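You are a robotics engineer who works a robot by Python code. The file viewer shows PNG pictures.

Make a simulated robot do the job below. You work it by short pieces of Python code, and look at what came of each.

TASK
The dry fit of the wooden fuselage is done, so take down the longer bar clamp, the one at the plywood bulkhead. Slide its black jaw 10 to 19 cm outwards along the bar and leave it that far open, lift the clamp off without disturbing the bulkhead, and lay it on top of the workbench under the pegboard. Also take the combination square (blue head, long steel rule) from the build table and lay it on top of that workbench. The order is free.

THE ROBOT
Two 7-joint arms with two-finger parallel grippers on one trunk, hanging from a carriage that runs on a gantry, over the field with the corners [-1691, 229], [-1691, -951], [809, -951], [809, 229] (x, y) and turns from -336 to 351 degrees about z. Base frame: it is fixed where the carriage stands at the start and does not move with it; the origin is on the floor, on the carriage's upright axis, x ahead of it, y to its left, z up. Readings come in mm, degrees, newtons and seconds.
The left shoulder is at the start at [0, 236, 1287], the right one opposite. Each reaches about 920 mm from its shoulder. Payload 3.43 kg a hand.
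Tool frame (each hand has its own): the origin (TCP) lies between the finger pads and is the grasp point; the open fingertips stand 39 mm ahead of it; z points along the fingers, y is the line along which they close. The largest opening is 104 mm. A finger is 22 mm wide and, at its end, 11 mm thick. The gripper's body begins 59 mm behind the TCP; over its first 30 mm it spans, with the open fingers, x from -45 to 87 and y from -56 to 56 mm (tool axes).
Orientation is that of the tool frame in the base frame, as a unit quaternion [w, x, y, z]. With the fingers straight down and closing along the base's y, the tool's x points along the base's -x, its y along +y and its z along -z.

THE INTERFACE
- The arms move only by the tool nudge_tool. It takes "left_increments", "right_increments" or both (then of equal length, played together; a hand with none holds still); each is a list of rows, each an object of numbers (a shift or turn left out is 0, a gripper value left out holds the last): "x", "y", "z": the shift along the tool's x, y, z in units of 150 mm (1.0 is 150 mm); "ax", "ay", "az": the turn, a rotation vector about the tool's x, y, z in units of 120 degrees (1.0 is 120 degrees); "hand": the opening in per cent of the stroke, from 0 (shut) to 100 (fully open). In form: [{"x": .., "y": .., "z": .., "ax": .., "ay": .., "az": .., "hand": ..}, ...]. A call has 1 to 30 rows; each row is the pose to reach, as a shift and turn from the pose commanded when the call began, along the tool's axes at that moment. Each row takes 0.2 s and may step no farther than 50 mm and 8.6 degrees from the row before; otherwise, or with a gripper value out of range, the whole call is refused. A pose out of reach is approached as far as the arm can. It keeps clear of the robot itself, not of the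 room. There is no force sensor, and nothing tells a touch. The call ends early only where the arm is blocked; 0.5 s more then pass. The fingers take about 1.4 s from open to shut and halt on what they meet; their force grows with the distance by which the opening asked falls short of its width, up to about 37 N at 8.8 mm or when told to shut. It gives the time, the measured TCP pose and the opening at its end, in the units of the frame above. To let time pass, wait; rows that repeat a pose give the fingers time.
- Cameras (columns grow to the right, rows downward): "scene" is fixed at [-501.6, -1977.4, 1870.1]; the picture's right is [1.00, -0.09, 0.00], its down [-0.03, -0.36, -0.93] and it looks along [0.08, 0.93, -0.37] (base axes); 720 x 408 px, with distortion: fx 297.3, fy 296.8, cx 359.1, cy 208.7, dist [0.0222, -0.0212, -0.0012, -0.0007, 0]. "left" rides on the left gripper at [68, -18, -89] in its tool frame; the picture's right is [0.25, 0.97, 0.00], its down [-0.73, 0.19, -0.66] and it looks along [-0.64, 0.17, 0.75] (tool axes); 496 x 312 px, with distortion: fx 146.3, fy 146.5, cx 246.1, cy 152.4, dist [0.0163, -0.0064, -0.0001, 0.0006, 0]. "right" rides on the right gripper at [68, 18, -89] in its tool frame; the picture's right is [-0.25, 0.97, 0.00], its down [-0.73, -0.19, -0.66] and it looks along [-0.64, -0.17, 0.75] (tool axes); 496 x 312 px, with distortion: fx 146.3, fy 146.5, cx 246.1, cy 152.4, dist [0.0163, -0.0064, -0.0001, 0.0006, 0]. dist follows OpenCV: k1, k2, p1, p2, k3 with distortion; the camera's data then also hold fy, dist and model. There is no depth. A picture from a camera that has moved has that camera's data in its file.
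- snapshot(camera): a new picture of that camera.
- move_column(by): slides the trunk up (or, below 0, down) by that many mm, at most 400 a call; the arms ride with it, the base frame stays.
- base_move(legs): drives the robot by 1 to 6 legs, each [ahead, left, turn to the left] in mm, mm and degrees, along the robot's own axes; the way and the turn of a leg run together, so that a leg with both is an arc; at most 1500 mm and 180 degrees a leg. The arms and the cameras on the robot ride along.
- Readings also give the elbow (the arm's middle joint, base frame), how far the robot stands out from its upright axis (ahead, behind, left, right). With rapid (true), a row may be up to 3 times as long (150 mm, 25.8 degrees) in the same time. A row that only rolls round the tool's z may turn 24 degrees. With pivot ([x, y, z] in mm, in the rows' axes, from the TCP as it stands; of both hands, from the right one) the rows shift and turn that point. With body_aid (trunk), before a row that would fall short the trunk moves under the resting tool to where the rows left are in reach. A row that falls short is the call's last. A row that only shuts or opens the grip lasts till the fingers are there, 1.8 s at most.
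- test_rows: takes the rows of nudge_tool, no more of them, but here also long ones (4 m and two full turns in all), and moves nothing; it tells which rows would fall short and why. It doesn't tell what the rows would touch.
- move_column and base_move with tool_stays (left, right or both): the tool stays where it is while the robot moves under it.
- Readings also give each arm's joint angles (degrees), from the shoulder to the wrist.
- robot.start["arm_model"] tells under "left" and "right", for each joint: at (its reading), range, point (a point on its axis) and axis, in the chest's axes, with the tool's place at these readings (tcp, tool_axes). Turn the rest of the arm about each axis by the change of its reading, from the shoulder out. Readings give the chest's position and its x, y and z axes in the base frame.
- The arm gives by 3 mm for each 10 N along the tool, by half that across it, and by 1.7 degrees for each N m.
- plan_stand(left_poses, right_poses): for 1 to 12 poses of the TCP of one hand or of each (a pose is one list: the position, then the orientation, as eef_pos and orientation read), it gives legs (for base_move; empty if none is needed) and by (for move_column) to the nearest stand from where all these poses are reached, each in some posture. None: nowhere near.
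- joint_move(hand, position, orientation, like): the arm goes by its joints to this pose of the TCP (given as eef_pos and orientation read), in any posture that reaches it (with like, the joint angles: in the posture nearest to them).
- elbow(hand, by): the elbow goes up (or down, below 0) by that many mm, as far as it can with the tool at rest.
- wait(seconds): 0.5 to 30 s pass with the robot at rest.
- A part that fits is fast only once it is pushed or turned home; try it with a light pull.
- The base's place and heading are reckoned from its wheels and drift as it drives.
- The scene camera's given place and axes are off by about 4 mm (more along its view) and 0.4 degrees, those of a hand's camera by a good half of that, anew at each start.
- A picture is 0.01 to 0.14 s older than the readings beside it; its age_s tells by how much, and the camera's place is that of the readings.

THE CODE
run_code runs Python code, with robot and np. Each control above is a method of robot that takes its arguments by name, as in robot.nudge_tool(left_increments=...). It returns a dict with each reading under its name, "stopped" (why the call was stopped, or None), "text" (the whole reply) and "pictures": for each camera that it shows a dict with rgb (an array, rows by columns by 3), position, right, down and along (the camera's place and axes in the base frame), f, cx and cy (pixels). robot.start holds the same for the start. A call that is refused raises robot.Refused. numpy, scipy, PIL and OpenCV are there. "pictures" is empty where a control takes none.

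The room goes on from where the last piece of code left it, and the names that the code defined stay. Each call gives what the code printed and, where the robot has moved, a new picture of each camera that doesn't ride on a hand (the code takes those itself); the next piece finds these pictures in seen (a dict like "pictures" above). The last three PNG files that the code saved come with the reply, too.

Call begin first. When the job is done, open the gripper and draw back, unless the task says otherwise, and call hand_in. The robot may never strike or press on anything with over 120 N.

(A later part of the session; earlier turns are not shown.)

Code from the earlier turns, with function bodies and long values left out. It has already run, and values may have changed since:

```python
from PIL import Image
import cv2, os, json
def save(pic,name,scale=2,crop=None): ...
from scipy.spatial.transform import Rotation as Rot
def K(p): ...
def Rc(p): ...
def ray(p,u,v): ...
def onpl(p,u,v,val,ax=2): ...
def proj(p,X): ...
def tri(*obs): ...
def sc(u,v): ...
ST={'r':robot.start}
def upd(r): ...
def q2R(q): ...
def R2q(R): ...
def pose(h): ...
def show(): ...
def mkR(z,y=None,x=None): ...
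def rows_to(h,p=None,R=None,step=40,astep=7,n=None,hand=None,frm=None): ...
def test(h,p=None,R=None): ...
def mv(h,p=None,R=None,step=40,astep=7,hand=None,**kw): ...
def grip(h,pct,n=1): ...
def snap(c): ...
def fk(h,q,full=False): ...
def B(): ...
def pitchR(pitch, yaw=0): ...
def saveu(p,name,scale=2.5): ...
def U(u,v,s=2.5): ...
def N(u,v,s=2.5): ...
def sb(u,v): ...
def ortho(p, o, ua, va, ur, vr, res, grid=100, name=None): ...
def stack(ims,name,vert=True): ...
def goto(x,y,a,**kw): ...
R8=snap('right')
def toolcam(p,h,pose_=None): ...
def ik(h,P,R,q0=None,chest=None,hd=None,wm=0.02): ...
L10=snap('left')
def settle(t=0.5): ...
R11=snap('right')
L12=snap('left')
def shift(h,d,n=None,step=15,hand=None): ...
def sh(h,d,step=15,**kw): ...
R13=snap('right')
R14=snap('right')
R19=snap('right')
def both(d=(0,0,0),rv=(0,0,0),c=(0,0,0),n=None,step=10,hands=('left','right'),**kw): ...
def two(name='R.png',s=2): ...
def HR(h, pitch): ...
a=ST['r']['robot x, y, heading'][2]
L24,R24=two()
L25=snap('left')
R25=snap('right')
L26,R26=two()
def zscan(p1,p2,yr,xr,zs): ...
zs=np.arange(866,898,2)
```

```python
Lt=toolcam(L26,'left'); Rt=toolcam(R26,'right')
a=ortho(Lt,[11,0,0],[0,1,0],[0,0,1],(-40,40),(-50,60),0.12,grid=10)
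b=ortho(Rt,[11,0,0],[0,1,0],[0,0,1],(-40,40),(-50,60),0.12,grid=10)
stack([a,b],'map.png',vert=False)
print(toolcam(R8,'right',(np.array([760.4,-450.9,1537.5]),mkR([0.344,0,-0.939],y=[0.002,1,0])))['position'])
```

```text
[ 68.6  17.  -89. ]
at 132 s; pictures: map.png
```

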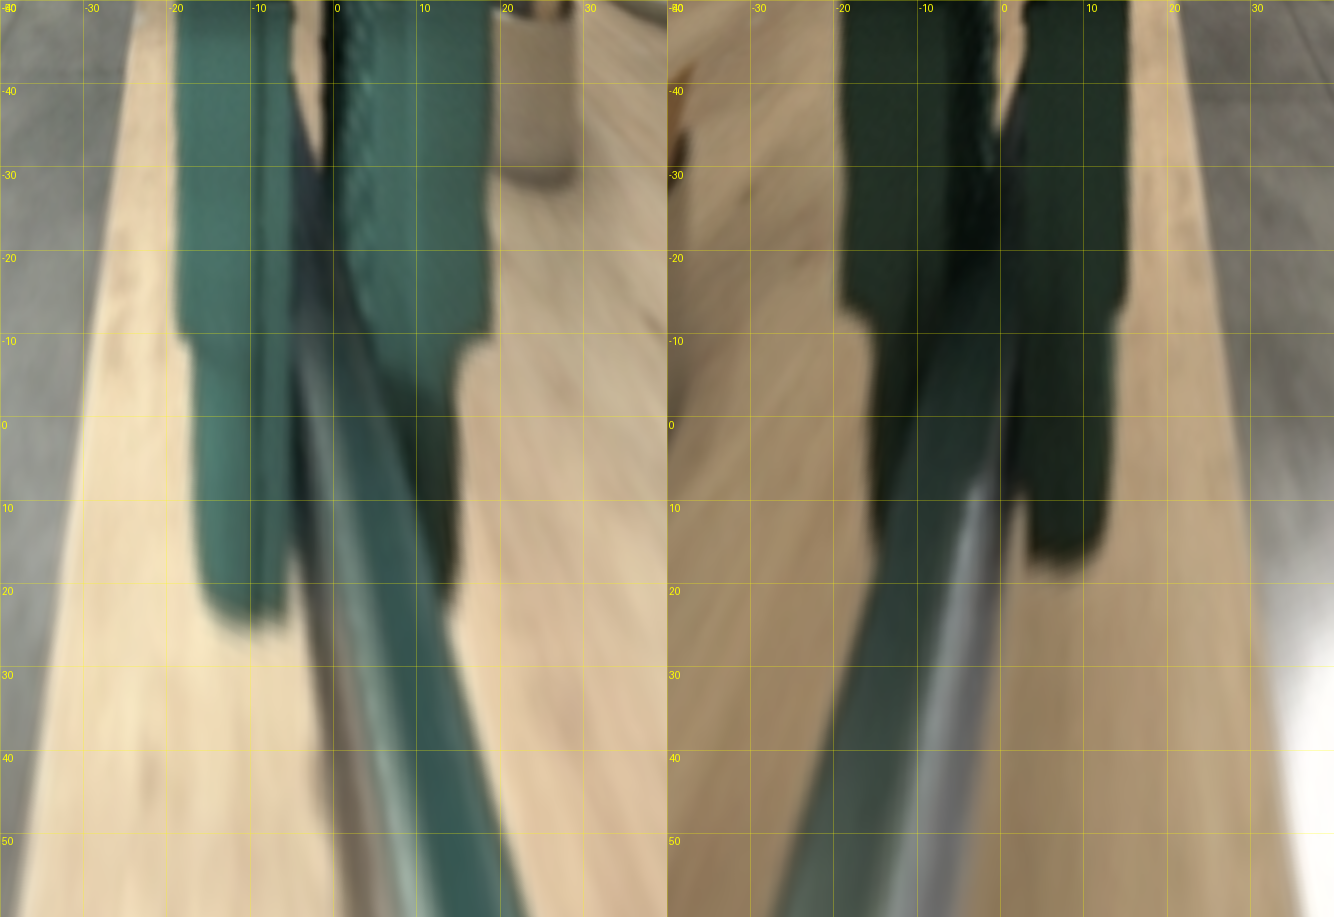

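```python
def tc(p,h):
    q=dict(p); T=Rt if h=='right' else Lt
    for k in('position','right','down','along'): q[k]=T[k]
    return q
stack([ortho(tc(p,'right'),[11,0,0],[0,1,0],[0,0,1],(-80,80),(-60,60),0.25,grid=10) for p in (R11,R13)],'a.png',vert=False)
stack([ortho(tc(p,'right'),[11,0,0],[0,1,0],[0,0,1],(-80,80),(-60,60),0.25,grid=10) for p in (R14,R19)],'b.png',vert=False)
stack([ortho(tc(p,'left'),[11,0,0],[0,1,0],[0,0,1],(-80,80),(-60,60),0.25,grid=10) for p in (L10,L12)],'c.png',vert=False)
stack([Image.open(n) for n in('a.png','b.png','c.png')],'map.png')
for n in 'abc': os.remove(n+'.png')
```

```text
at 132 s; pictures: map.png
```

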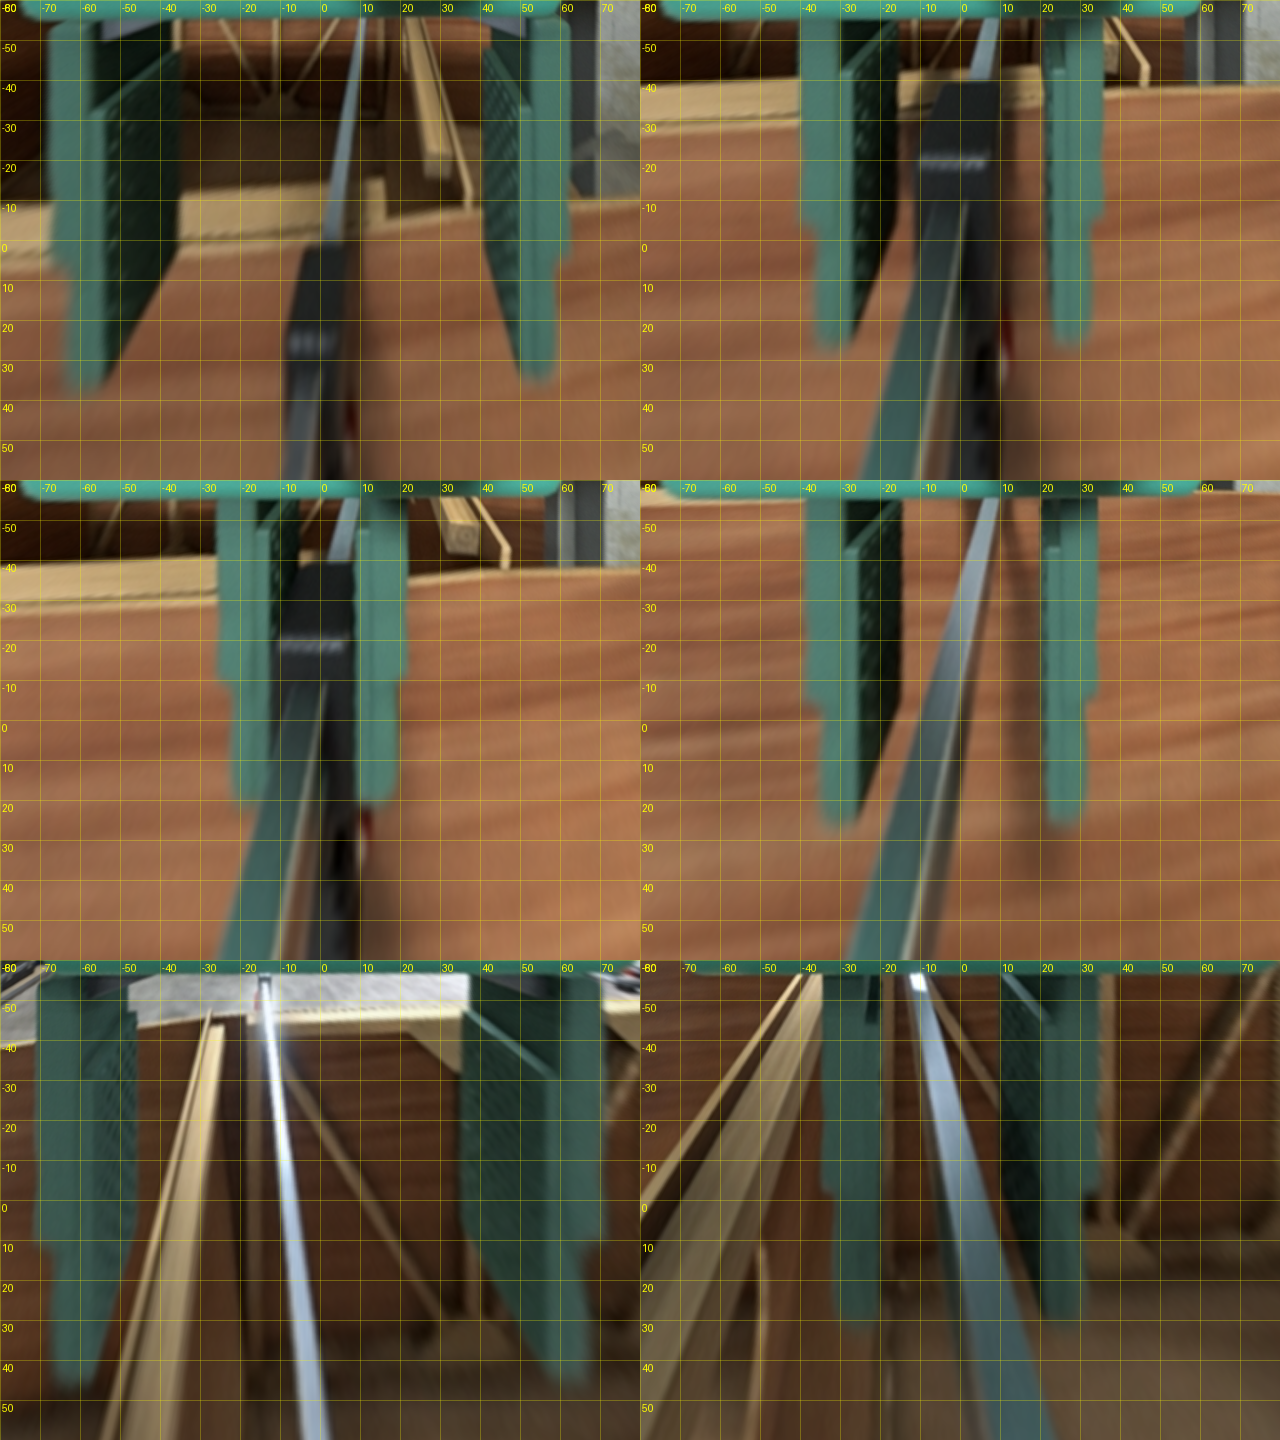

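```python
def tipz(w): return 39-0.195*(104-w)
pl,pr=pose('left')[0],pose('right')[0]
both([2,0,-40],rv=[0.72,0,0],c=pl,step=8); settle(); show()
for cz in (1280,1320,1360):
    ch=[-851.5,-856,cz]; print(cz)
    for h,y in (('left',-1008),('right',-693)):
        q=ST['r'][h+'_joint angles']
        for nm,P,pt in [('up',[-1425,y,1070],0),('p45',[-1330,y,1060],45),('p70',[-1340,y,1020],70),('pre',[-1360,y,996],90),('pre80',[-1360,y,1005],80),('grasp',[-1415,y,996],90),('r60',[-1470,y,995],60),('r30',[-1510,y,960],30),('flat',[-1530,y,905],0)]:
            q,e,pts=ik(h,P,HR(h,pt),q0=q,chest=ch,hd=180)
            print('  ',h,nm,q,e,'j4',pts[3][[0,2]])
```

```text
left [-1426.9 -1087.9  1065.4] z [0.006, 0.011, -1.0] y [-1.0, -0.004, -0.006] w 8.3 q [-0.3, 16.7, 44.3, 46.4, 128.3, 137.8, 38.1] elb [-1059.7, -1093.1, 1203.4]
right [-1428.   -715.6  1060. ] z [0.008, 0.011, -1.0] y [1.0, 0.004, 0.009] w 8.0 q [-9.5, 22.1, 33.4, 52.8, 126.0, 139.5, 45.8] elb [-1065.1, -655.3, 1193.6]
base [-852.4, -860.0, -179.9] chest [-851.5, -856.0, 1405.0] trunk [-414.0, 226.0] t 134.6
1280
   left up [ -8.3  21.   70.6  21.5 119.  149.   37.3] 0.0 j4 [-1067.7  1171.2]
   left p45 [-14.4 -16.5  33.5 116.2 135.2 108.2  65.8] 0.0 j4 [-887.5  981.4]
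   left p70 [-16.3 -30.9  25.4 119.1 144.3  54.2  96.4] 0.0 j4 [-793.   976.7]
   left pre [-15.9 -22.3   5.8 117.  116.9  22.  140.5] 0.0 j4 [-782.9  964.7]
   left pre80 [-15.8 -30.   23.  113.  139.   35.1 112.2] 0.0 j4 [-790.4  975. ]
   left grasp [-13.5 -13.7   7.8 107.3 124.4  20.4 134. ] 0.0 j4 [-834.4  958.2]
   left r60 [-11.    5.1   7.7 103.5 150.3  67.1  83.4] 0.0 j4 [-936.4  969.5]
   left r30 [ -8.7  28.4   5.7  80.1 144.  102.   66.2] 0.0 j4 [-1048.1  1025.2]
   left flat [ -7.1  67.1  -5.5  25.8 146.4 106.   63.5] 0.0 j4 [-1158.3  1173.5]
   right up [ -7.2  20.5  71.2  21.5 118.9 149.2  36.1] 0.0 j4 [-1066.9  1170.7]
   right p45 [-12.6 -16.8  33.3 116.8 136.6 108.1  64.5] 0.0 j4 [-885.7  980.8]
   right p70 [-14.3 -31.3  25.1 119.8 147.   53.3  94.3] 0.0 j4 [-789.4  977. ]
   right pre [-13.9 -23.4   6.9 116.8 120.6  19.9 138.1] 0.0 j4 [-779.3  966. ]
   right pre80 [-13.8 -31.1  24.  112.9 142.5  33.7 109.5] 0.0 j4 [-786.8  976.5]
   right grasp [-11.8 -16.3  12.  105.4 127.8  18.6 131.7] 0.0 j4 [-831.6  960.7]
   right r60 [ -9.6   4.9   7.3 104.1 151.8  67.   81.9] 0.0 j4 [-935.   968.8]
   right r30 [ -7.5  28.2   5.6  80.6 144.5 102.1  65.1] 0.0 j4 [-1047.5  1024.1]
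   right flat [ -6.1  65.6  -4.5  27.2 145.9 107.1  62. ] 0.0 j4 [-1156.8  1168.1]
1320
   left up [ -8.3  17.7  67.1  25.6 123.9 142.9  42.2] 0.0 j4 [-1062.8  1188.6]
   left p45 [-14.4 -18.   28.  117.3 138.9 100.2  70.6] 0.0 j4 [-866.1 1013.6]
   left p70 [-16.3 -30.3  20.8 117.2 143.8  47.7 101.6] 0.0 j4 [-783.2 1014.7]
   left pre [-15.9 -18.9  -1.2 114.8 101.4  19.2 158.3] 0.0 j4 [-781.7 1002.3]
   left pre80 [-15.8 -27.8  17.3 111.  134.4  29.8 120.4] 0.0 j4 [-785.8 1011.2]
   left grasp [-13.5  -9.8  -0.6 106.2 108.8  17.  151.9] 0.0 j4 [-832.6  994.9]
   left r60 [-11.    2.8   7.9  99.6 151.7  60.2  87. ] 0.0 j4 [-924.8 1006.6]
   left r30 [ -8.7  26.6   5.3  77.3 146.9  95.1  69.6] 0.0 j4 [-1038.9  1057.9]
   left flat [ -7.1  73.5 -13.   18.8 152.   93.6  69. ] 4.1 j4 [-1163.3  1227. ]
   right up [ -7.2  17.1  67.6  25.6 123.7 143.   41. ] 0.0 j4 [-1061.9  1188.1]
   right p45 [-12.6 -18.4  27.9 117.8 140.3 100.   69.3] 0.0 j4 [-863.8 1013.2]
   right p70 [-14.3 -30.7  20.6 117.7 146.8  46.7  99.2] 0.0 j4 [-779.5 1015.2]
   right pre [-13.9 -19.4  -1.3 115.3 103.8  16.9 157.1] 0.0 j4 [-778.2 1002.9]
   right pre80 [-13.8 -29.9  20.1 109.8 138.   28.  117.8] 0.0 j4 [-782.2 1014.1]
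   right grasp [-11.8 -10.3  -0.3 106.4 112.1  15.2 149.6] 0.0 j4 [-830.   995.1]
   right r60 [ -9.6   2.7   7.4 100.3 153.3  59.9  85.4] 0.0 j4 [-923.3 1005.8]
   right r30 [ -7.5  26.3   5.2  77.8 147.5  95.2  68.5] 0.0 j4 [-1038.1  1056.8]
   right flat [ -6.1  73.4 -12.9  18.8 151.9  93.8  68. ] 3.2 j4 [-1163.9  1226.9]
1360
   left up [ -8.3  15.5  62.5  29.5 128.1 137.2  46.4] 0.0 j4 [-1058.5  1207.2]
   left p45 [-14.4 -19.   22.9 117.3 142.1  92.4  75. ] 0.0 j4 [-847.7 1048.4]
   left p70 [-16.3 -29.1  16.5 114.5 142.4  41.4 107.4] 0.0 j4 [-777.4 1052.7]
   left pre [-16.  -12.6 -12.6 115.   88.6  18.6 172. ] 3.5 j4 [-783.9 1040. ]
   left pre80 [-15.8 -23.4   8.6 110.  127.6  25.3 130.3] 0.0 j4 [-784.6 1045.8]
   left grasp [-13.5  -3.6 -12.1 106.2  90.1  15.7 172. ] 1.5 j4 [-834.2 1032.8]
   left r60 [-11.    0.8   9.   94.5 152.6  53.2  90.9] 0.0 j4 [-917.  1045.4]
   left r30 [ -8.7  25.3   4.9  73.5 149.7  88.1  72.9] 0.0 j4 [-1032.3  1093. ]
   left flat [ -7.1  70.3 -13.   18.8 154.7  86.7  71.8] 12.2 j4 [-1157.6  1249.4]
   right up [ -7.2  15.   63.   29.6 128.  137.3  45.2] 0.0 j4 [-1057.5  1206.8]
   right p45 [-12.6 -19.4  22.8 117.8 143.5  92.1  73.6] 0.0 j4 [-845.1 1048.3]
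   right p70 [-14.3 -29.7  16.6 114.8 145.6  40.3 104.7] 0.0 j4 [-773.7 1053.5]
   right pre [-13.9 -13.1 -12.6 115.5  89.8  16.2 172. ] 3.8 j4 [-780.4 1040.6]
   right pre80 [-13.8 -25.4  11.2 109.  131.3  23.4 127.5] 0.0 j4 [-781.2 1047.9]
   right grasp [-11.8  -4.  -12.1 106.6  91.1  13.7 172. ] 1.6 j4 [-831.6 1032.9]
   right r60 [ -9.6   0.8   8.2  95.4 154.3  52.9  89.1] 0.0 j4 [-915.4 1044.5]
   right r30 [ -7.5  25.    4.8  74.  150.2  88.2  71.7] 0.0 j4 [-1031.4  1091.9]
   right flat [ -6.1  70.3 -13.   18.7 154.6  86.9  70.8] 11.3 j4 [-1158.2  1249.3]
at 135 s; pictures: scene
```

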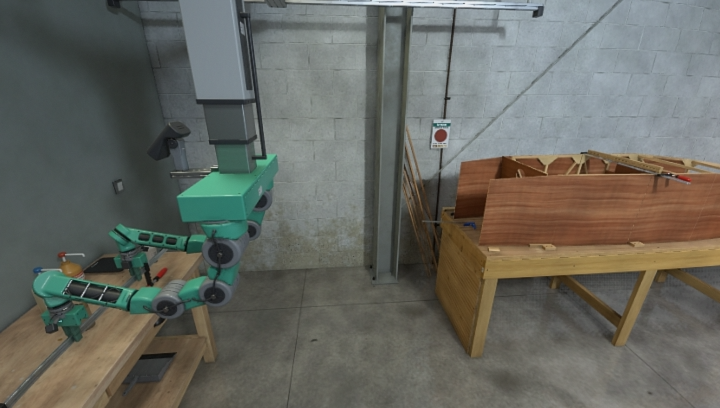

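```python
r=upd(robot.move_column(by=-75,tool_stays='both')); settle(); show()
r=upd(robot.move_column(by=-55)); settle(); show()
L27,R27=two()
S27=snap('scene'); save(S27,'scene.png',4,(0,200,280,408))
```

```text
left [-1426.1 -1087.   1066.6] z [0.006, 0.011, -1.0] y [-1.0, -0.006, -0.006] w 8.3 q [-0.3, 17.3, 45.3, 47.1, 124.9, 142.4, 34.9] elb [-1060.6, -1090.6, 1192.8]
right [-1426.9  -714.1  1061.4] z [0.007, 0.01, -1.0] y [1.0, 0.006, 0.007] w 8.0 q [-9.5, 23.0, 33.9, 53.7, 122.2, 144.4, 41.9] elb [-1070.7, -656.4, 1177.2]
base [-852.4, -860.0, -179.9] chest [-851.6, -855.3, 1384.9] trunk [-398.0, 242.0] t 137.7
left [-1425.5 -1087.4  1011.3] z [0.007, 0.013, -1.0] y [-1.0, -0.006, -0.007] w 8.3 q [-0.2, 17.4, 44.8, 47.5, 125.1, 142.2, 34.9] elb [-1060.8, -1090.8, 1134.1]
right [-1427.4  -715.5  1007.9] z [0.007, 0.013, -1.0] y [1.0, 0.004, 0.007] w 8.0 q [-9.6, 23.1, 33.4, 54.1, 122.3, 144.3, 42.1] elb [-1069.2, -654.3, 1123.9]
base [-852.4, -860.0, -179.9] chest [-852.4, -854.8, 1332.0] trunk [-343.0, 297.0] t 139.6
at 140 s; pictures: scene, R.png, scene.png
```

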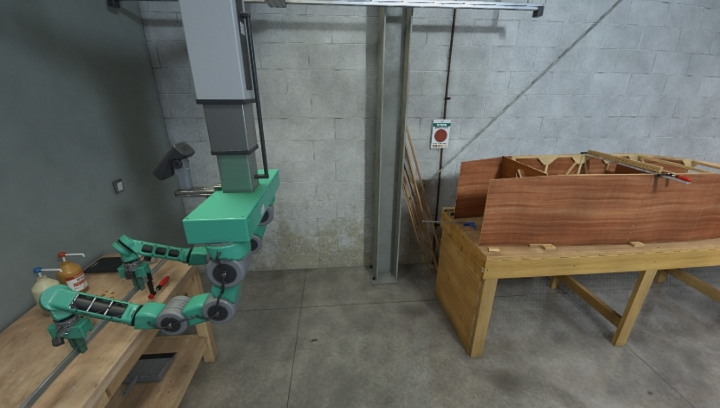

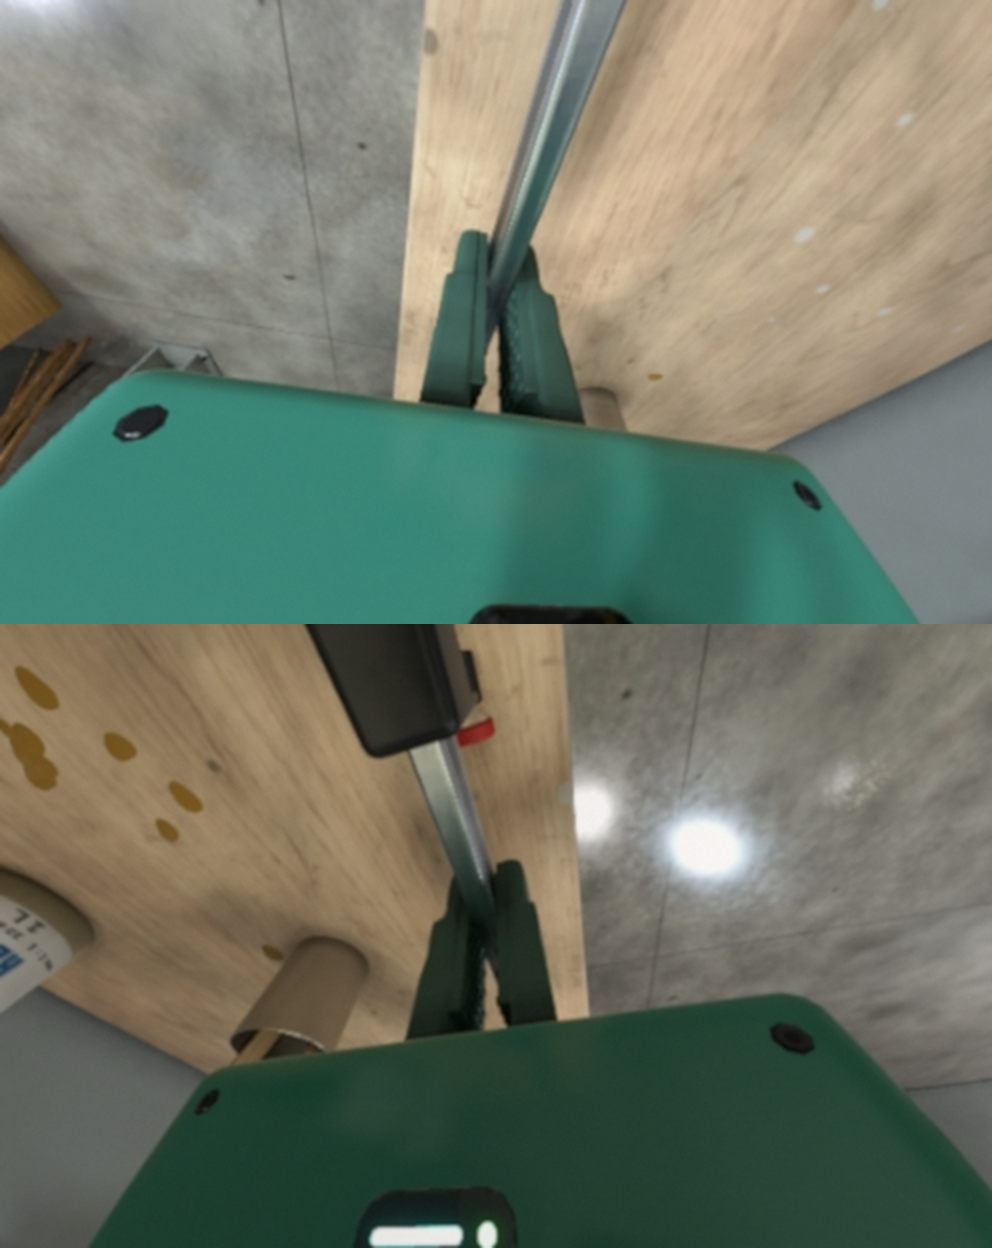

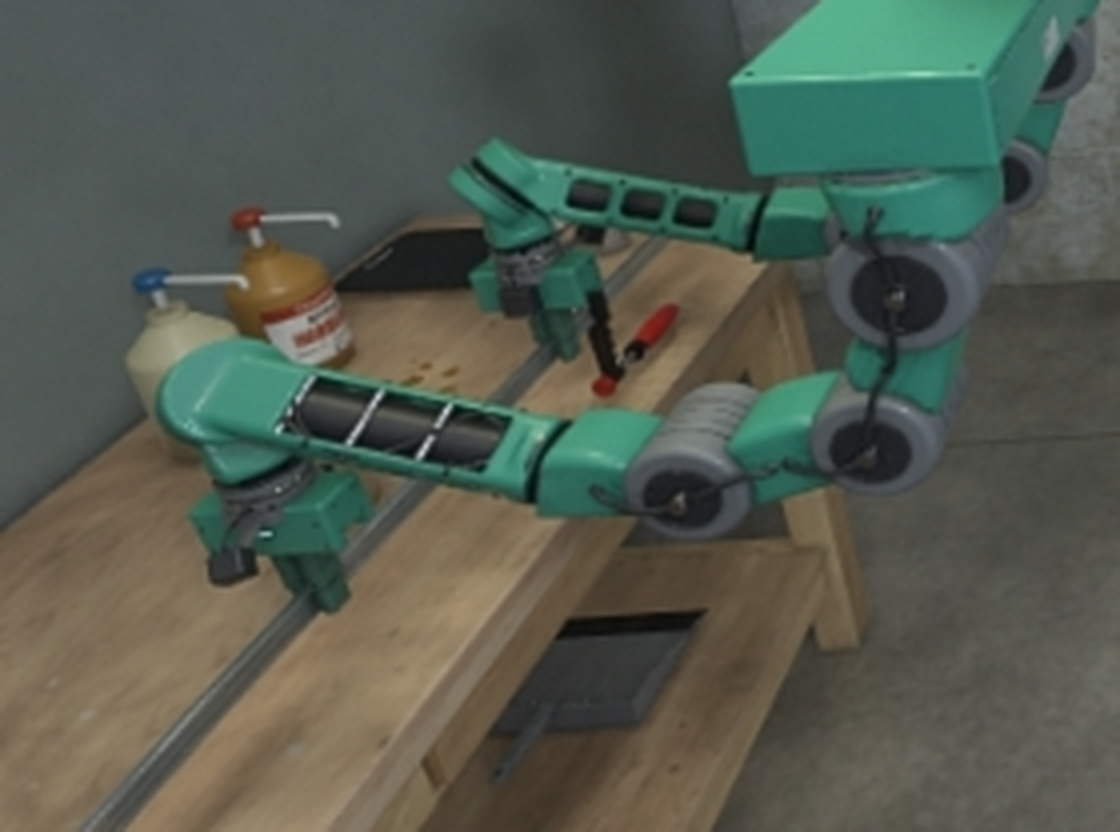

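```python
r=upd(robot.move_column(by=-60,tool_stays='both')); settle(); show()
prev=None
for i in range(6):
    both([0,0,-3],n=2); settle()
    pl,Rl=pose('left');pr,Rr=pose('right')
    print(i,pl,pr,np.round(Rl[:,2],3).tolist(),np.round(Rr[:,2],3).tolist(),ST['r']['chest position'])
    if pl[2]<997.5: break
L28,R28=two()
```

```text
left [-1426.4 -1087.1  1012.5] z [0.007, 0.013, -1.0] y [-1.0, -0.004, -0.007] w 8.3 q [-0.2, 18.8, 45.9, 48.0, 120.0, 148.6, 29.9] elb [-1068.7, -1093.0, 1118.1]
right [-1427.1  -714.9  1008.1] z [0.007, 0.013, -1.0] y [1.0, 0.004, 0.007] w 8.0 q [-9.6, 24.6, 33.9, 55.3, 116.3, 151.5, 36.2] elb [-1073.3, -658.6, 1106.7]
base [-852.4, -860.0, -179.9] chest [-852.6, -853.9, 1306.0] trunk [-319.0, 321.0] t 142.5
0 [-1425.8 -1088.5  1009.4] [-1425.9  -715.9  1006. ] [0.007, 0.013, -1.0] [0.007, 0.01, -1.0] [-852.6, -853.9, 1306.0]
1 [-1424.5 -1088.2  1005.9] [-1426.   -715.4  1002.7] [0.006, 0.011, -1.0] [0.007, 0.01, -1.0] [-852.6, -853.9, 1306.0]
2 [-1426.3 -1088.2  1003.8] [-1426.4  -714.9   998.1] [0.006, 0.011, -1.0] [0.007, 0.01, -1.0] [-852.6, -853.9, 1306.0]
3 [-1426.  -1087.3   999.5] [-1428.8  -715.    997.6] [0.007, 0.013, -1.0] [0.007, 0.013, -1.0] [-852.6, -853.9, 1306.0]
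4 [-1426.8 -1087.1   999.9] [-1428.9  -714.7   997.4] [0.007, 0.013, -1.0] [0.006, 0.011, -1.0] [-853.0, -853.8, 1306.0]
5 [-1426.9 -1087.4   999.7] [-1429.1  -715.2   996. ] [0.006, 0.011, -1.0] [0.004, 0.013, -1.0] [-852.4, -855.3, 1305.3]
at 150 s; pictures: scene, R.png
```

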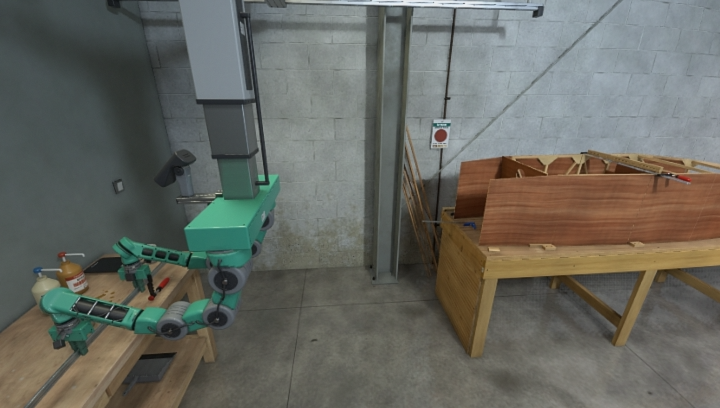

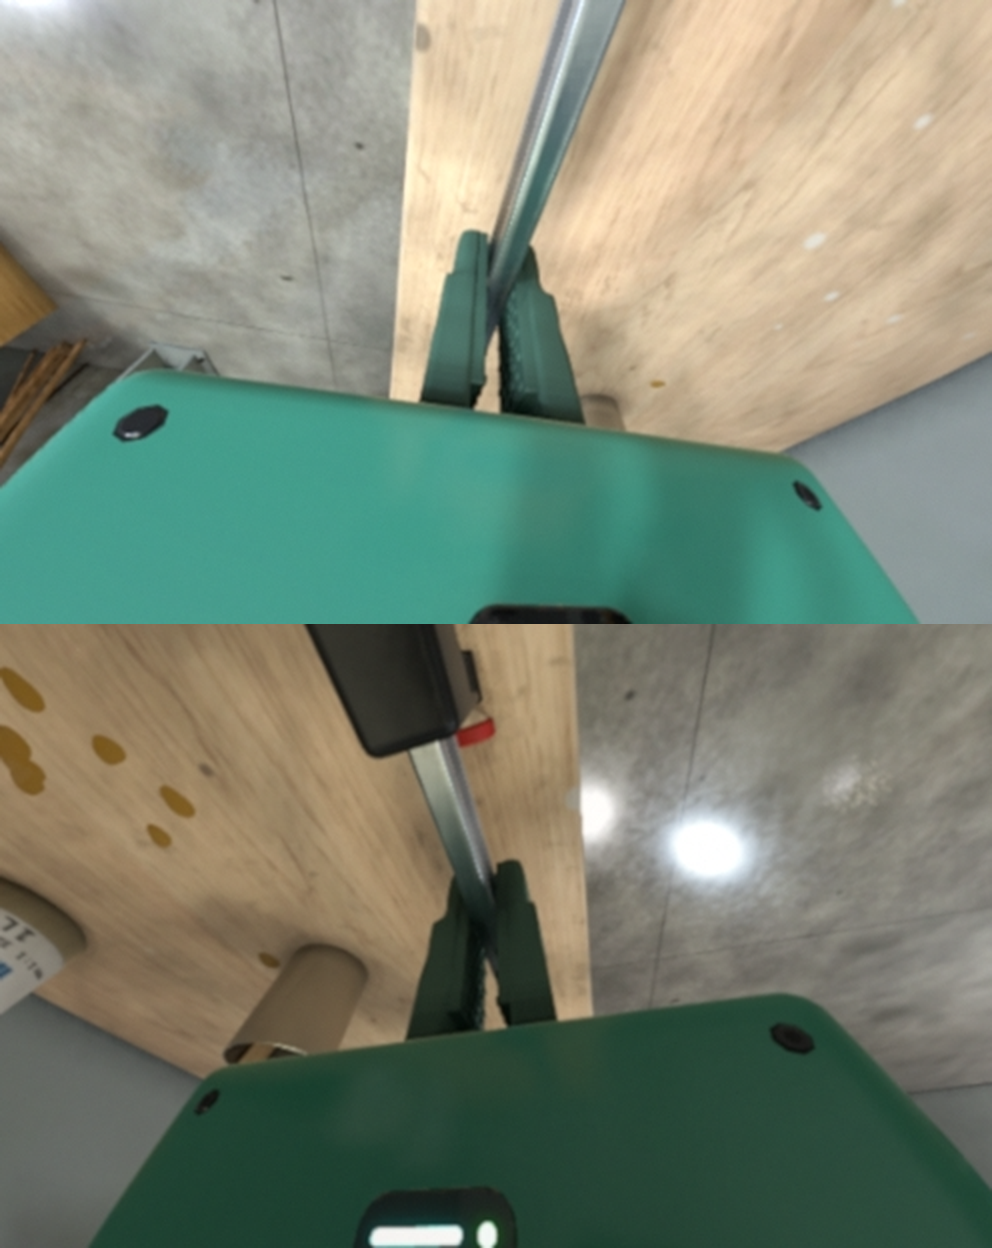

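```python
both([0,0,3.5],n=2); settle(); show()
PL,PR=pose('left')[0].copy(),pose('right')[0].copy()
grip('left',45); settle(); show()
sh('left',[0,0,70],step=15); settle()
L29,R29=two()
def path(h,wps,step=30,astep=6):
    p0,R0=pose(h); rows=[]; pa,Ra=p0,R0
    for pb,Rb_ in wps:
        pb=np.array(pb,float); rv=Rot.from_matrix(Ra.T@Rb_).as_rotvec(degrees=True)
        n=max(1,int(np.ceil(max(np.linalg.norm(pb-pa)/step,np.linalg.norm(rv)/astep))))
        for i in range(1,n+1):
            s=i/n;p=pa+(pb-pa)*s;R=Ra@Rot.from_rotvec(rv*s,degrees=True).as_matrix()
            rows.append(dict(zip(('x','y','z','ax','ay','az'),[float(a) for a in list(R0.T@(p-p0)/150)+list(Rot.from_matrix(R0.T@R).as_rotvec(degrees=True)/120)])))
        pa,Ra=pb,Rb_
    return rows
wp=[([-1390,-1008,1075],HR('left',20)),([-1345,-1008,1050],HR('left',55)),([-1355,-1008,1000],HR('left',90))]
rows=path('left',wp); print(len(rows)); print(robot.test_rows(left_increments=rows)['text'])
print(robot.test_rows(left_increments=path('left',wp+[([-1415,-1008,997],HR('left',90))]))['text'])
```

```text
left [-1426.9 -1087.    998.9] z [0.001, 0.013, -1.0] y [-1.0, -0.004, -0.001] w 8.3 q [-0.2, 18.7, 43.5, 49.4, 122.1, 146.1, 32.0] elb [-1066.4, -1090.6, 1107.1]
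right [-1427.7  -715.8   996. ] z [0.003, 0.014, -1.0] y [1.0, 0.003, 0.003] w 8.0 q [-9.6, 24.7, 31.6, 56.5, 118.5, 148.7, 38.4] elb [-1071.9, -657.2, 1102.3]
base [-852.4, -860.0, -179.9] chest [-852.1, -855.3, 1305.2] trunk [-319.0, 321.0] t 150.9
left width 47.1
left [-1427.1 -1086.4   996.7] z [0.004, 0.013, -1.0] y [-1.0, -0.004, -0.004] w 47.1 q [-0.3, 18.4, 43.3, 49.8, 122.4, 145.8, 32.3] elb [-1059.3, -1092.6, 1108.0]
right [-1427.9  -715.9   995.9] z [0.007, 0.013, -1.0] y [1.0, 0.003, 0.007] w 8.0 q [-9.6, 24.7, 31.6, 56.4, 118.5, 148.8, 38.4] elb [-1071.9, -657.2, 1102.3]
base [-852.4, -860.0, -179.9] chest [-852.5, -855.2, 1305.3] trunk [-319.0, 321.0] t 153.3
16
every row is in reach
every row is in reach
at 155 s; pictures: scene, R.png
```

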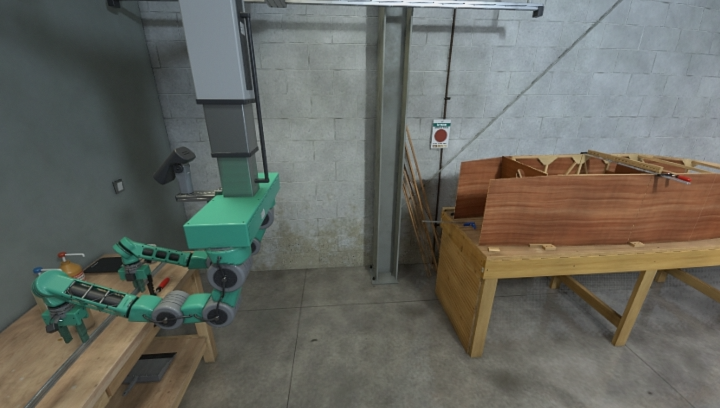

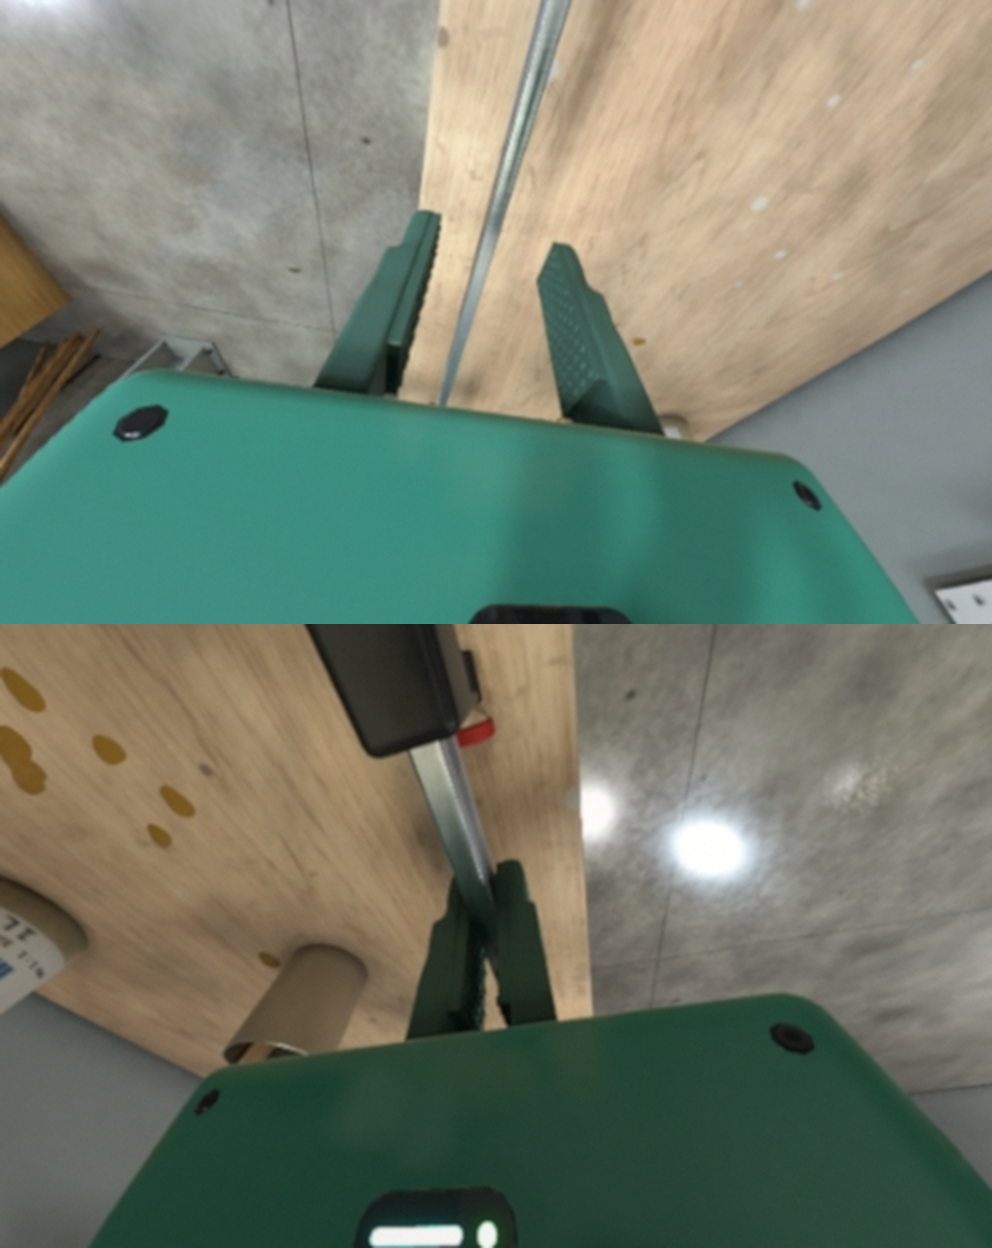

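```python
r=upd(robot.nudge_tool(left_increments=path('left',wp,step=25,astep=4))); print([l for l in r['text'].split('\n') if 'reach' in l]); 
grip('left',55); settle(); show()
L30,R30=two()
ortho(L30,[-1423,0,0],[0,1,0],[0,0,-1],(-1150,-600),(-1100,-860),0.45,grid=20,name='map.png')
```

```text
[]
left width 56.7
left [-1356.9 -1009.1   998.4] z [-1.0, -0.003, 0.001] y [0.001, 0.003, 1.0] w 56.7 q [-16.2, -23.5, 6.1, 112.8, 102.7, 19.7, 156.4] elb [-777.5, -1111.2, 1000.7]
right [-1427.8  -715.8   996. ] z [0.003, 0.011, -1.0] y [1.0, 0.004, 0.003] w 8.0 q [-9.6, 26.3, 25.6, 60.8, 118.9, 148.3, 38.8] elb [-1073.8, -655.6, 1100.2]
base [-852.4, -860.0, -179.9] chest [-852.6, -855.0, 1314.8] trunk [-329.0, 311.0] t 162.0
at 162 s; pictures: scene, R.png, map.png
```

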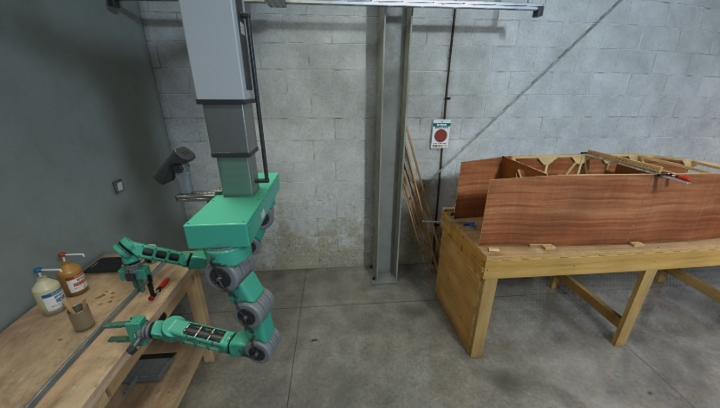

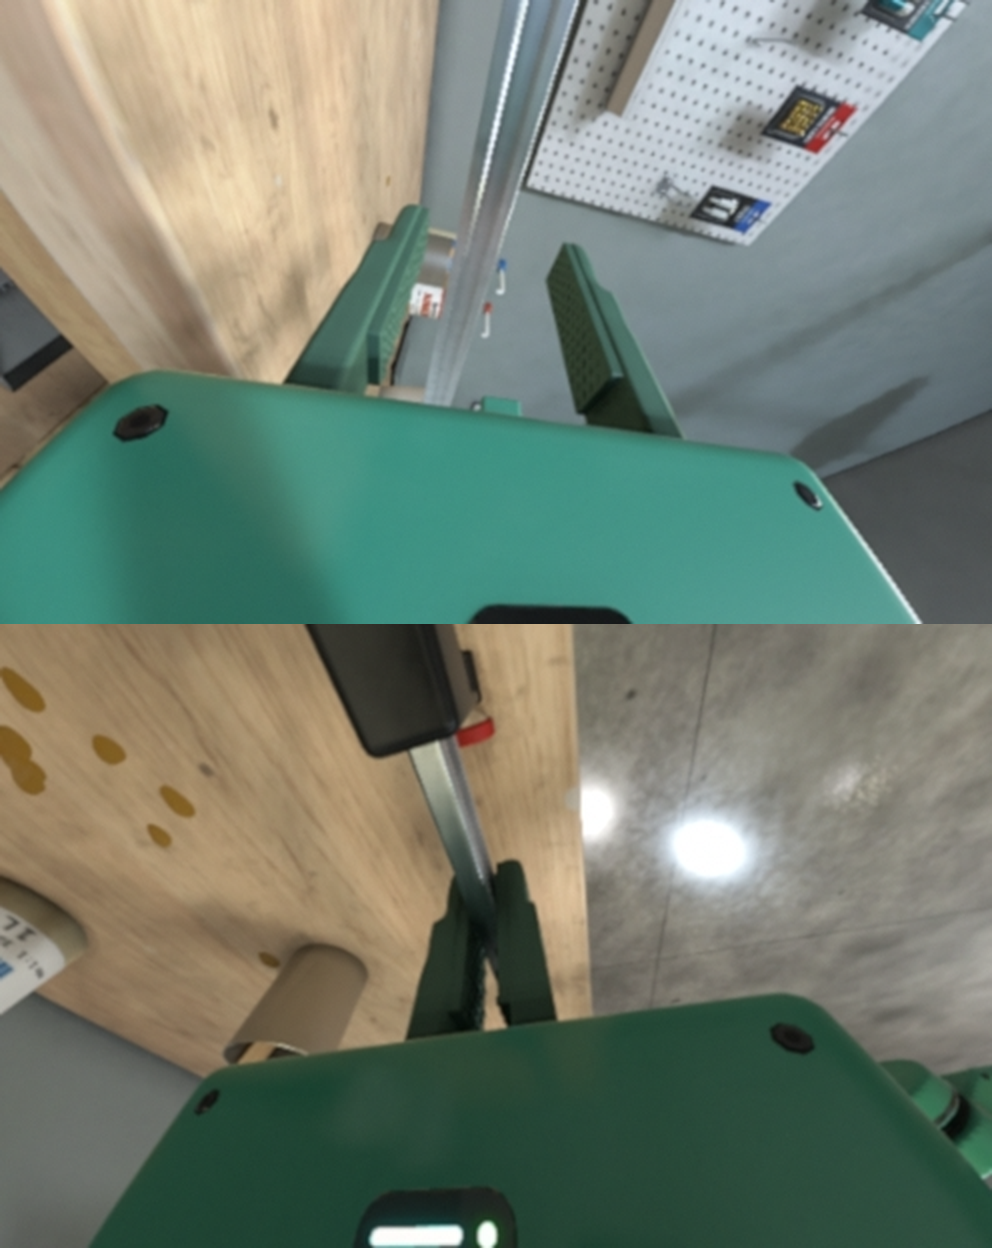

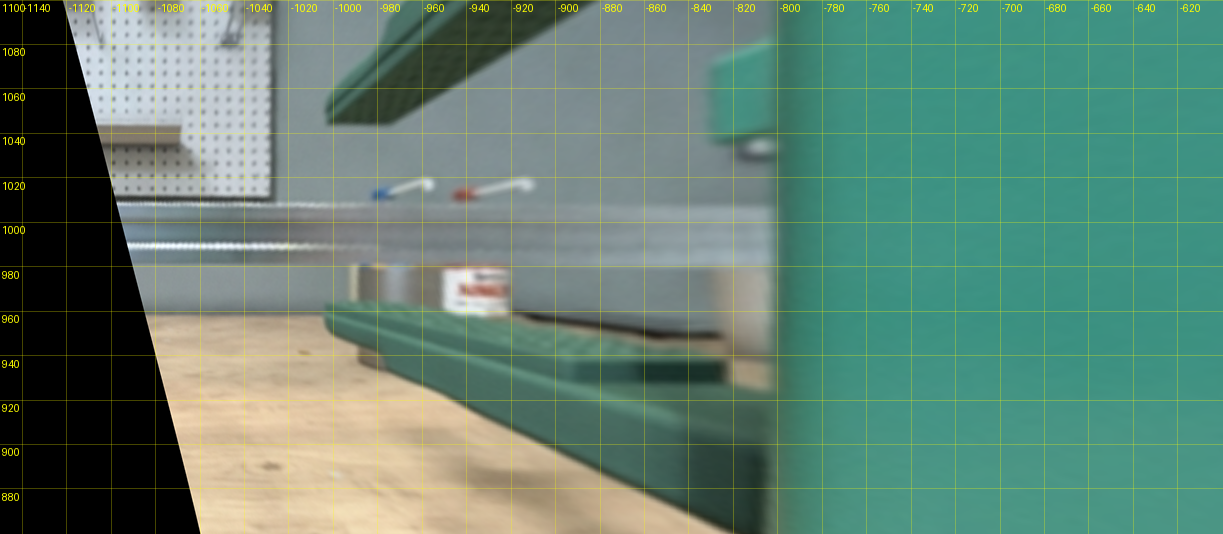

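```python
mv('left',[-1400,-1008,994.7],HR('left',90),step=10); settle()
mv('left',[-1414.5,-1008,994.7],HR('left',90),step=5); settle(); show()
La=snap('left')
grip('left',30); grip('left',0); settle(); show()
L31,R31=two()
stack([ortho(p,[-1423,0,0],[0,1,0],[0,0,-1],(-1100,-880),(-1050,-940),0.25,grid=10) for p in (La,L31)],'map.png')
```

```text
left [-1413.8 -1009.8   995.1] z [-1.0, 0.006, 0.0] y [-0.0, -0.006, 1.0] w 56.7 q [-13.1, -14.7, 8.3, 102.2, 110.6, 16.1, 151.1] elb [-830.6, -1094.7, 995.7]
right [-1427.7  -715.8   996. ] z [0.003, 0.011, -1.0] y [1.0, 0.004, 0.003] w 8.0 q [-9.6, 26.2, 25.7, 60.8, 118.8, 148.4, 38.7] elb [-1073.8, -655.6, 1100.2]
base [-852.4, -860.0, -179.9] chest [-852.7, -855.0, 1314.8] trunk [-329.0, 311.0] t 165.7
left width 30.8
left width 26.0
left [-1415.1 -1009.9   995.8] z [-1.0, 0.006, 0.0] y [-0.0, -0.002, 1.0] w 26.0 q [-13.1, -14.8, 8.6, 102.1, 111.0, 16.1, 150.4] elb [-830.6, -1094.7, 995.7]
right [-1427.7  -715.9   996. ] z [0.003, 0.011, -1.0] y [1.0, 0.004, 0.003] w 8.0 q [-9.6, 26.2, 25.7, 60.8, 118.8, 148.4, 38.7] elb [-1073.8, -655.6, 1100.2]
base [-852.4, -860.0, -179.9] chest [-852.7, -855.0, 1314.9] trunk [-329.0, 311.0] t 168.1
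at 168 s; pictures: scene, R.png, map.png
```

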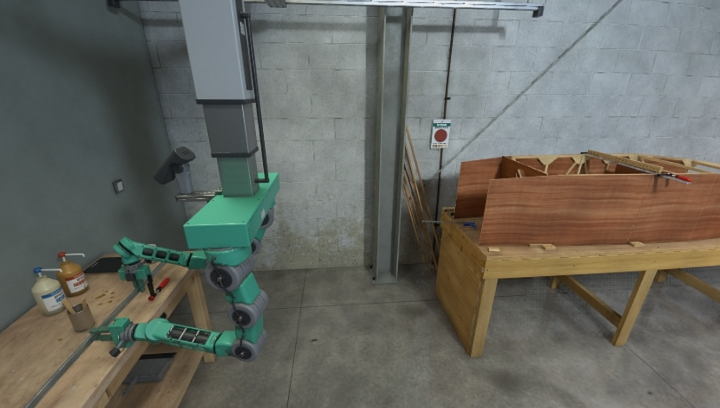

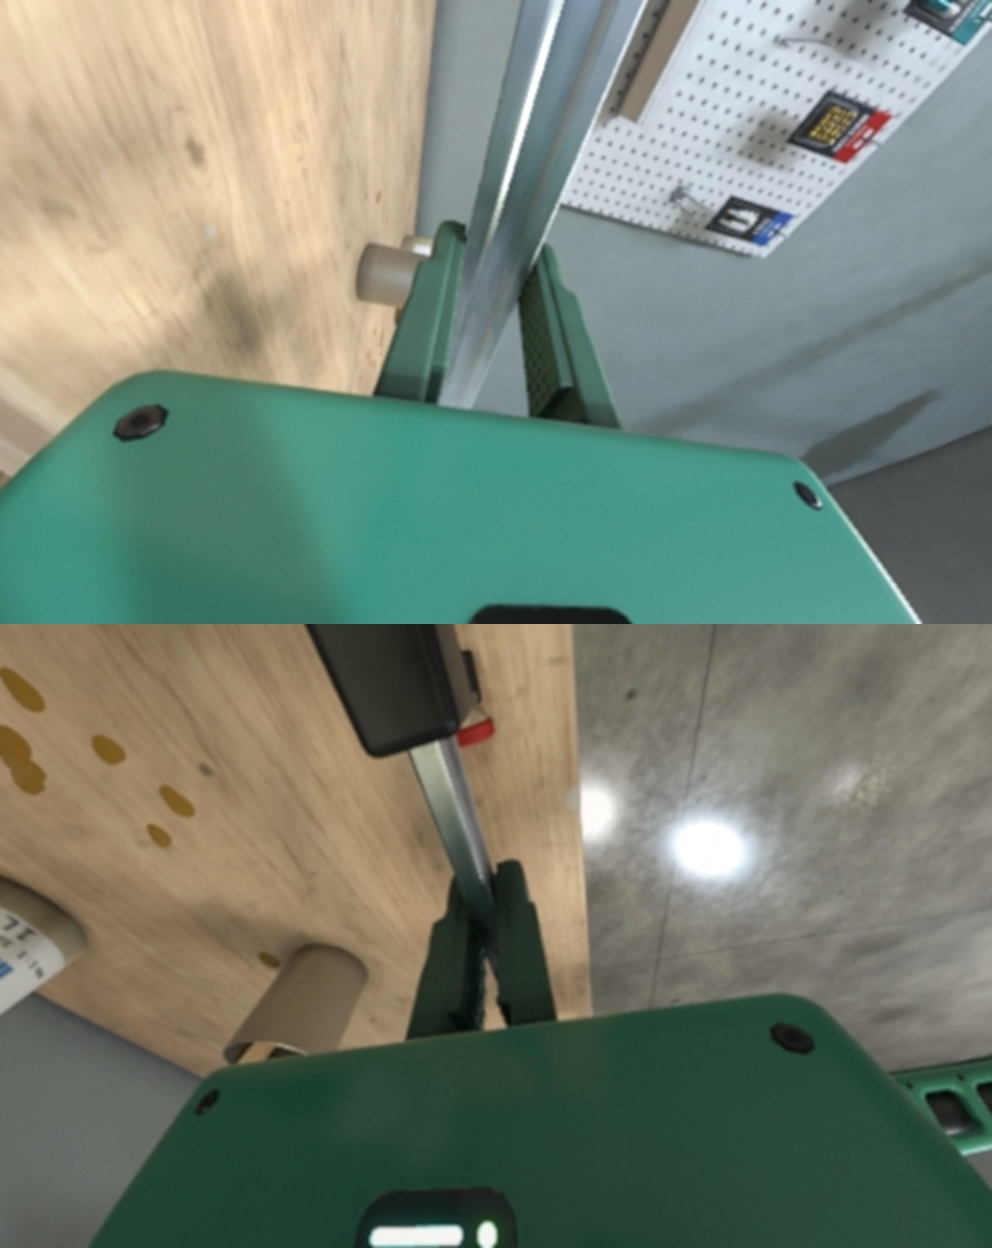

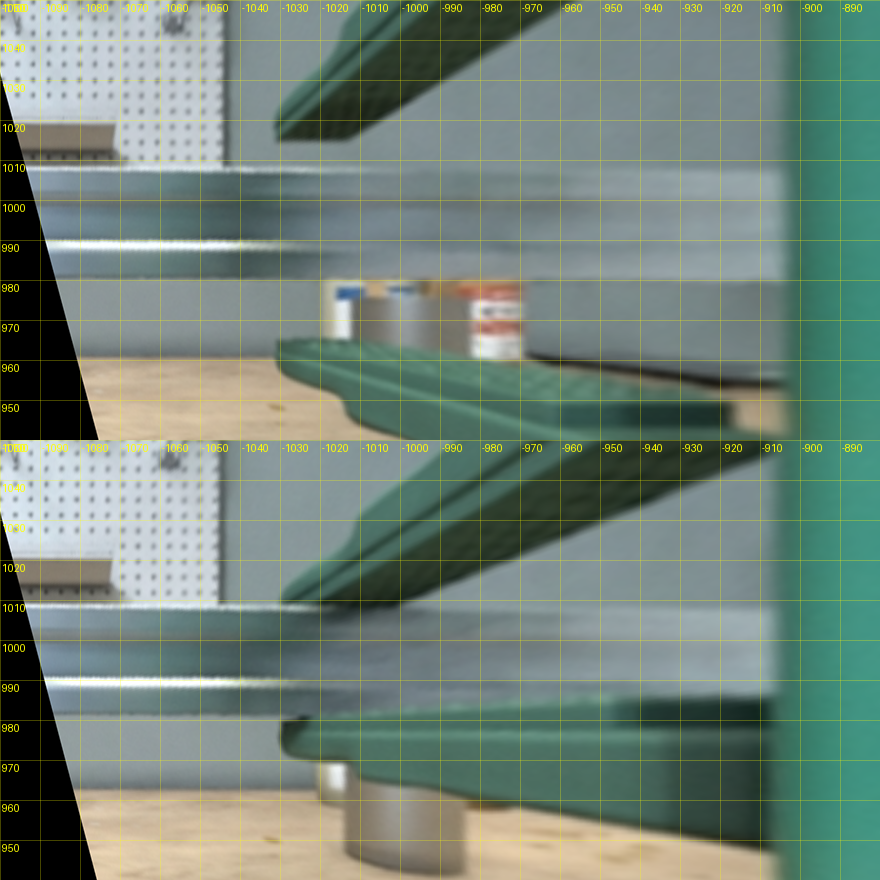

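```python
grip('right',45); settle()
sh('right',[0,0,70],step=15); settle(); show()
wp=[([-1390,-700,1075],HR('right',20)),([-1345,-700,1050],HR('right',55)),([-1355,-700,998],HR('right',90))]
t=robot.test_rows(right_increments=path('right',wp+[([-1415,-700,995],HR('right',90))]))['text']; print(t)
if t.startswith('every'):
    r=upd(robot.nudge_tool(right_increments=path('right',wp,step=25,astep=4))); print([l for l in r['text'].split('\n') if 'reach' in l]); 
    grip('right',55); settle(); show()
    L32,R32=two()
    ortho(R32,[-1423,0,0],[0,1,0],[0,0,-1],(-950,-550),(-1060,-860),0.35,grid=20,name='map.png')
```

```text
right width 46.9
left [-1415.4 -1009.9   995.8] z [-1.0, 0.008, 0.0] y [0.0, 0.0, 1.0] w 26.0 q [-13.1, -13.1, 5.3, 103.2, 109.0, 15.8, 152.6] elb [-831.7, -1097.4, 995.4]
right [-1426.3  -717.1  1064.1] z [0.003, 0.011, -1.0] y [1.0, 0.004, 0.003] w 46.9 q [-9.7, 22.8, 45.6, 47.8, 110.7, 157.8, 30.7] elb [-1076.9, -658.3, 1148.1]
base [-852.4, -860.0, -179.9] chest [-853.3, -854.9, 1320.6] trunk [-334.0, 306.0] t 172.4
every row is in reach
[]
right width 56.8
left [-1415.4 -1009.9   995.8] z [-1.0, 0.003, -0.001] y [-0.001, -0.003, 1.0] w 26.0 q [-13.1, -13.0, 5.1, 103.2, 108.6, 15.8, 153.0] elb [-831.9, -1095.4, 999.8]
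right [-1356.   -699.3   998.2] z [-1.0, 0.0, 0.0] y [0.0, 0.0, -1.0] w 56.8 q [-15.3, -21.0, 0.4, 114.9, 100.3, 18.6, 159.8] elb [-776.8, -597.1, 1006.8]
base [-852.4, -860.0, -179.9] chest [-854.1, -855.4, 1321.7] trunk [-334.0, 306.0] t 179.1
at 179 s; pictures: scene, R.png, map.png
```

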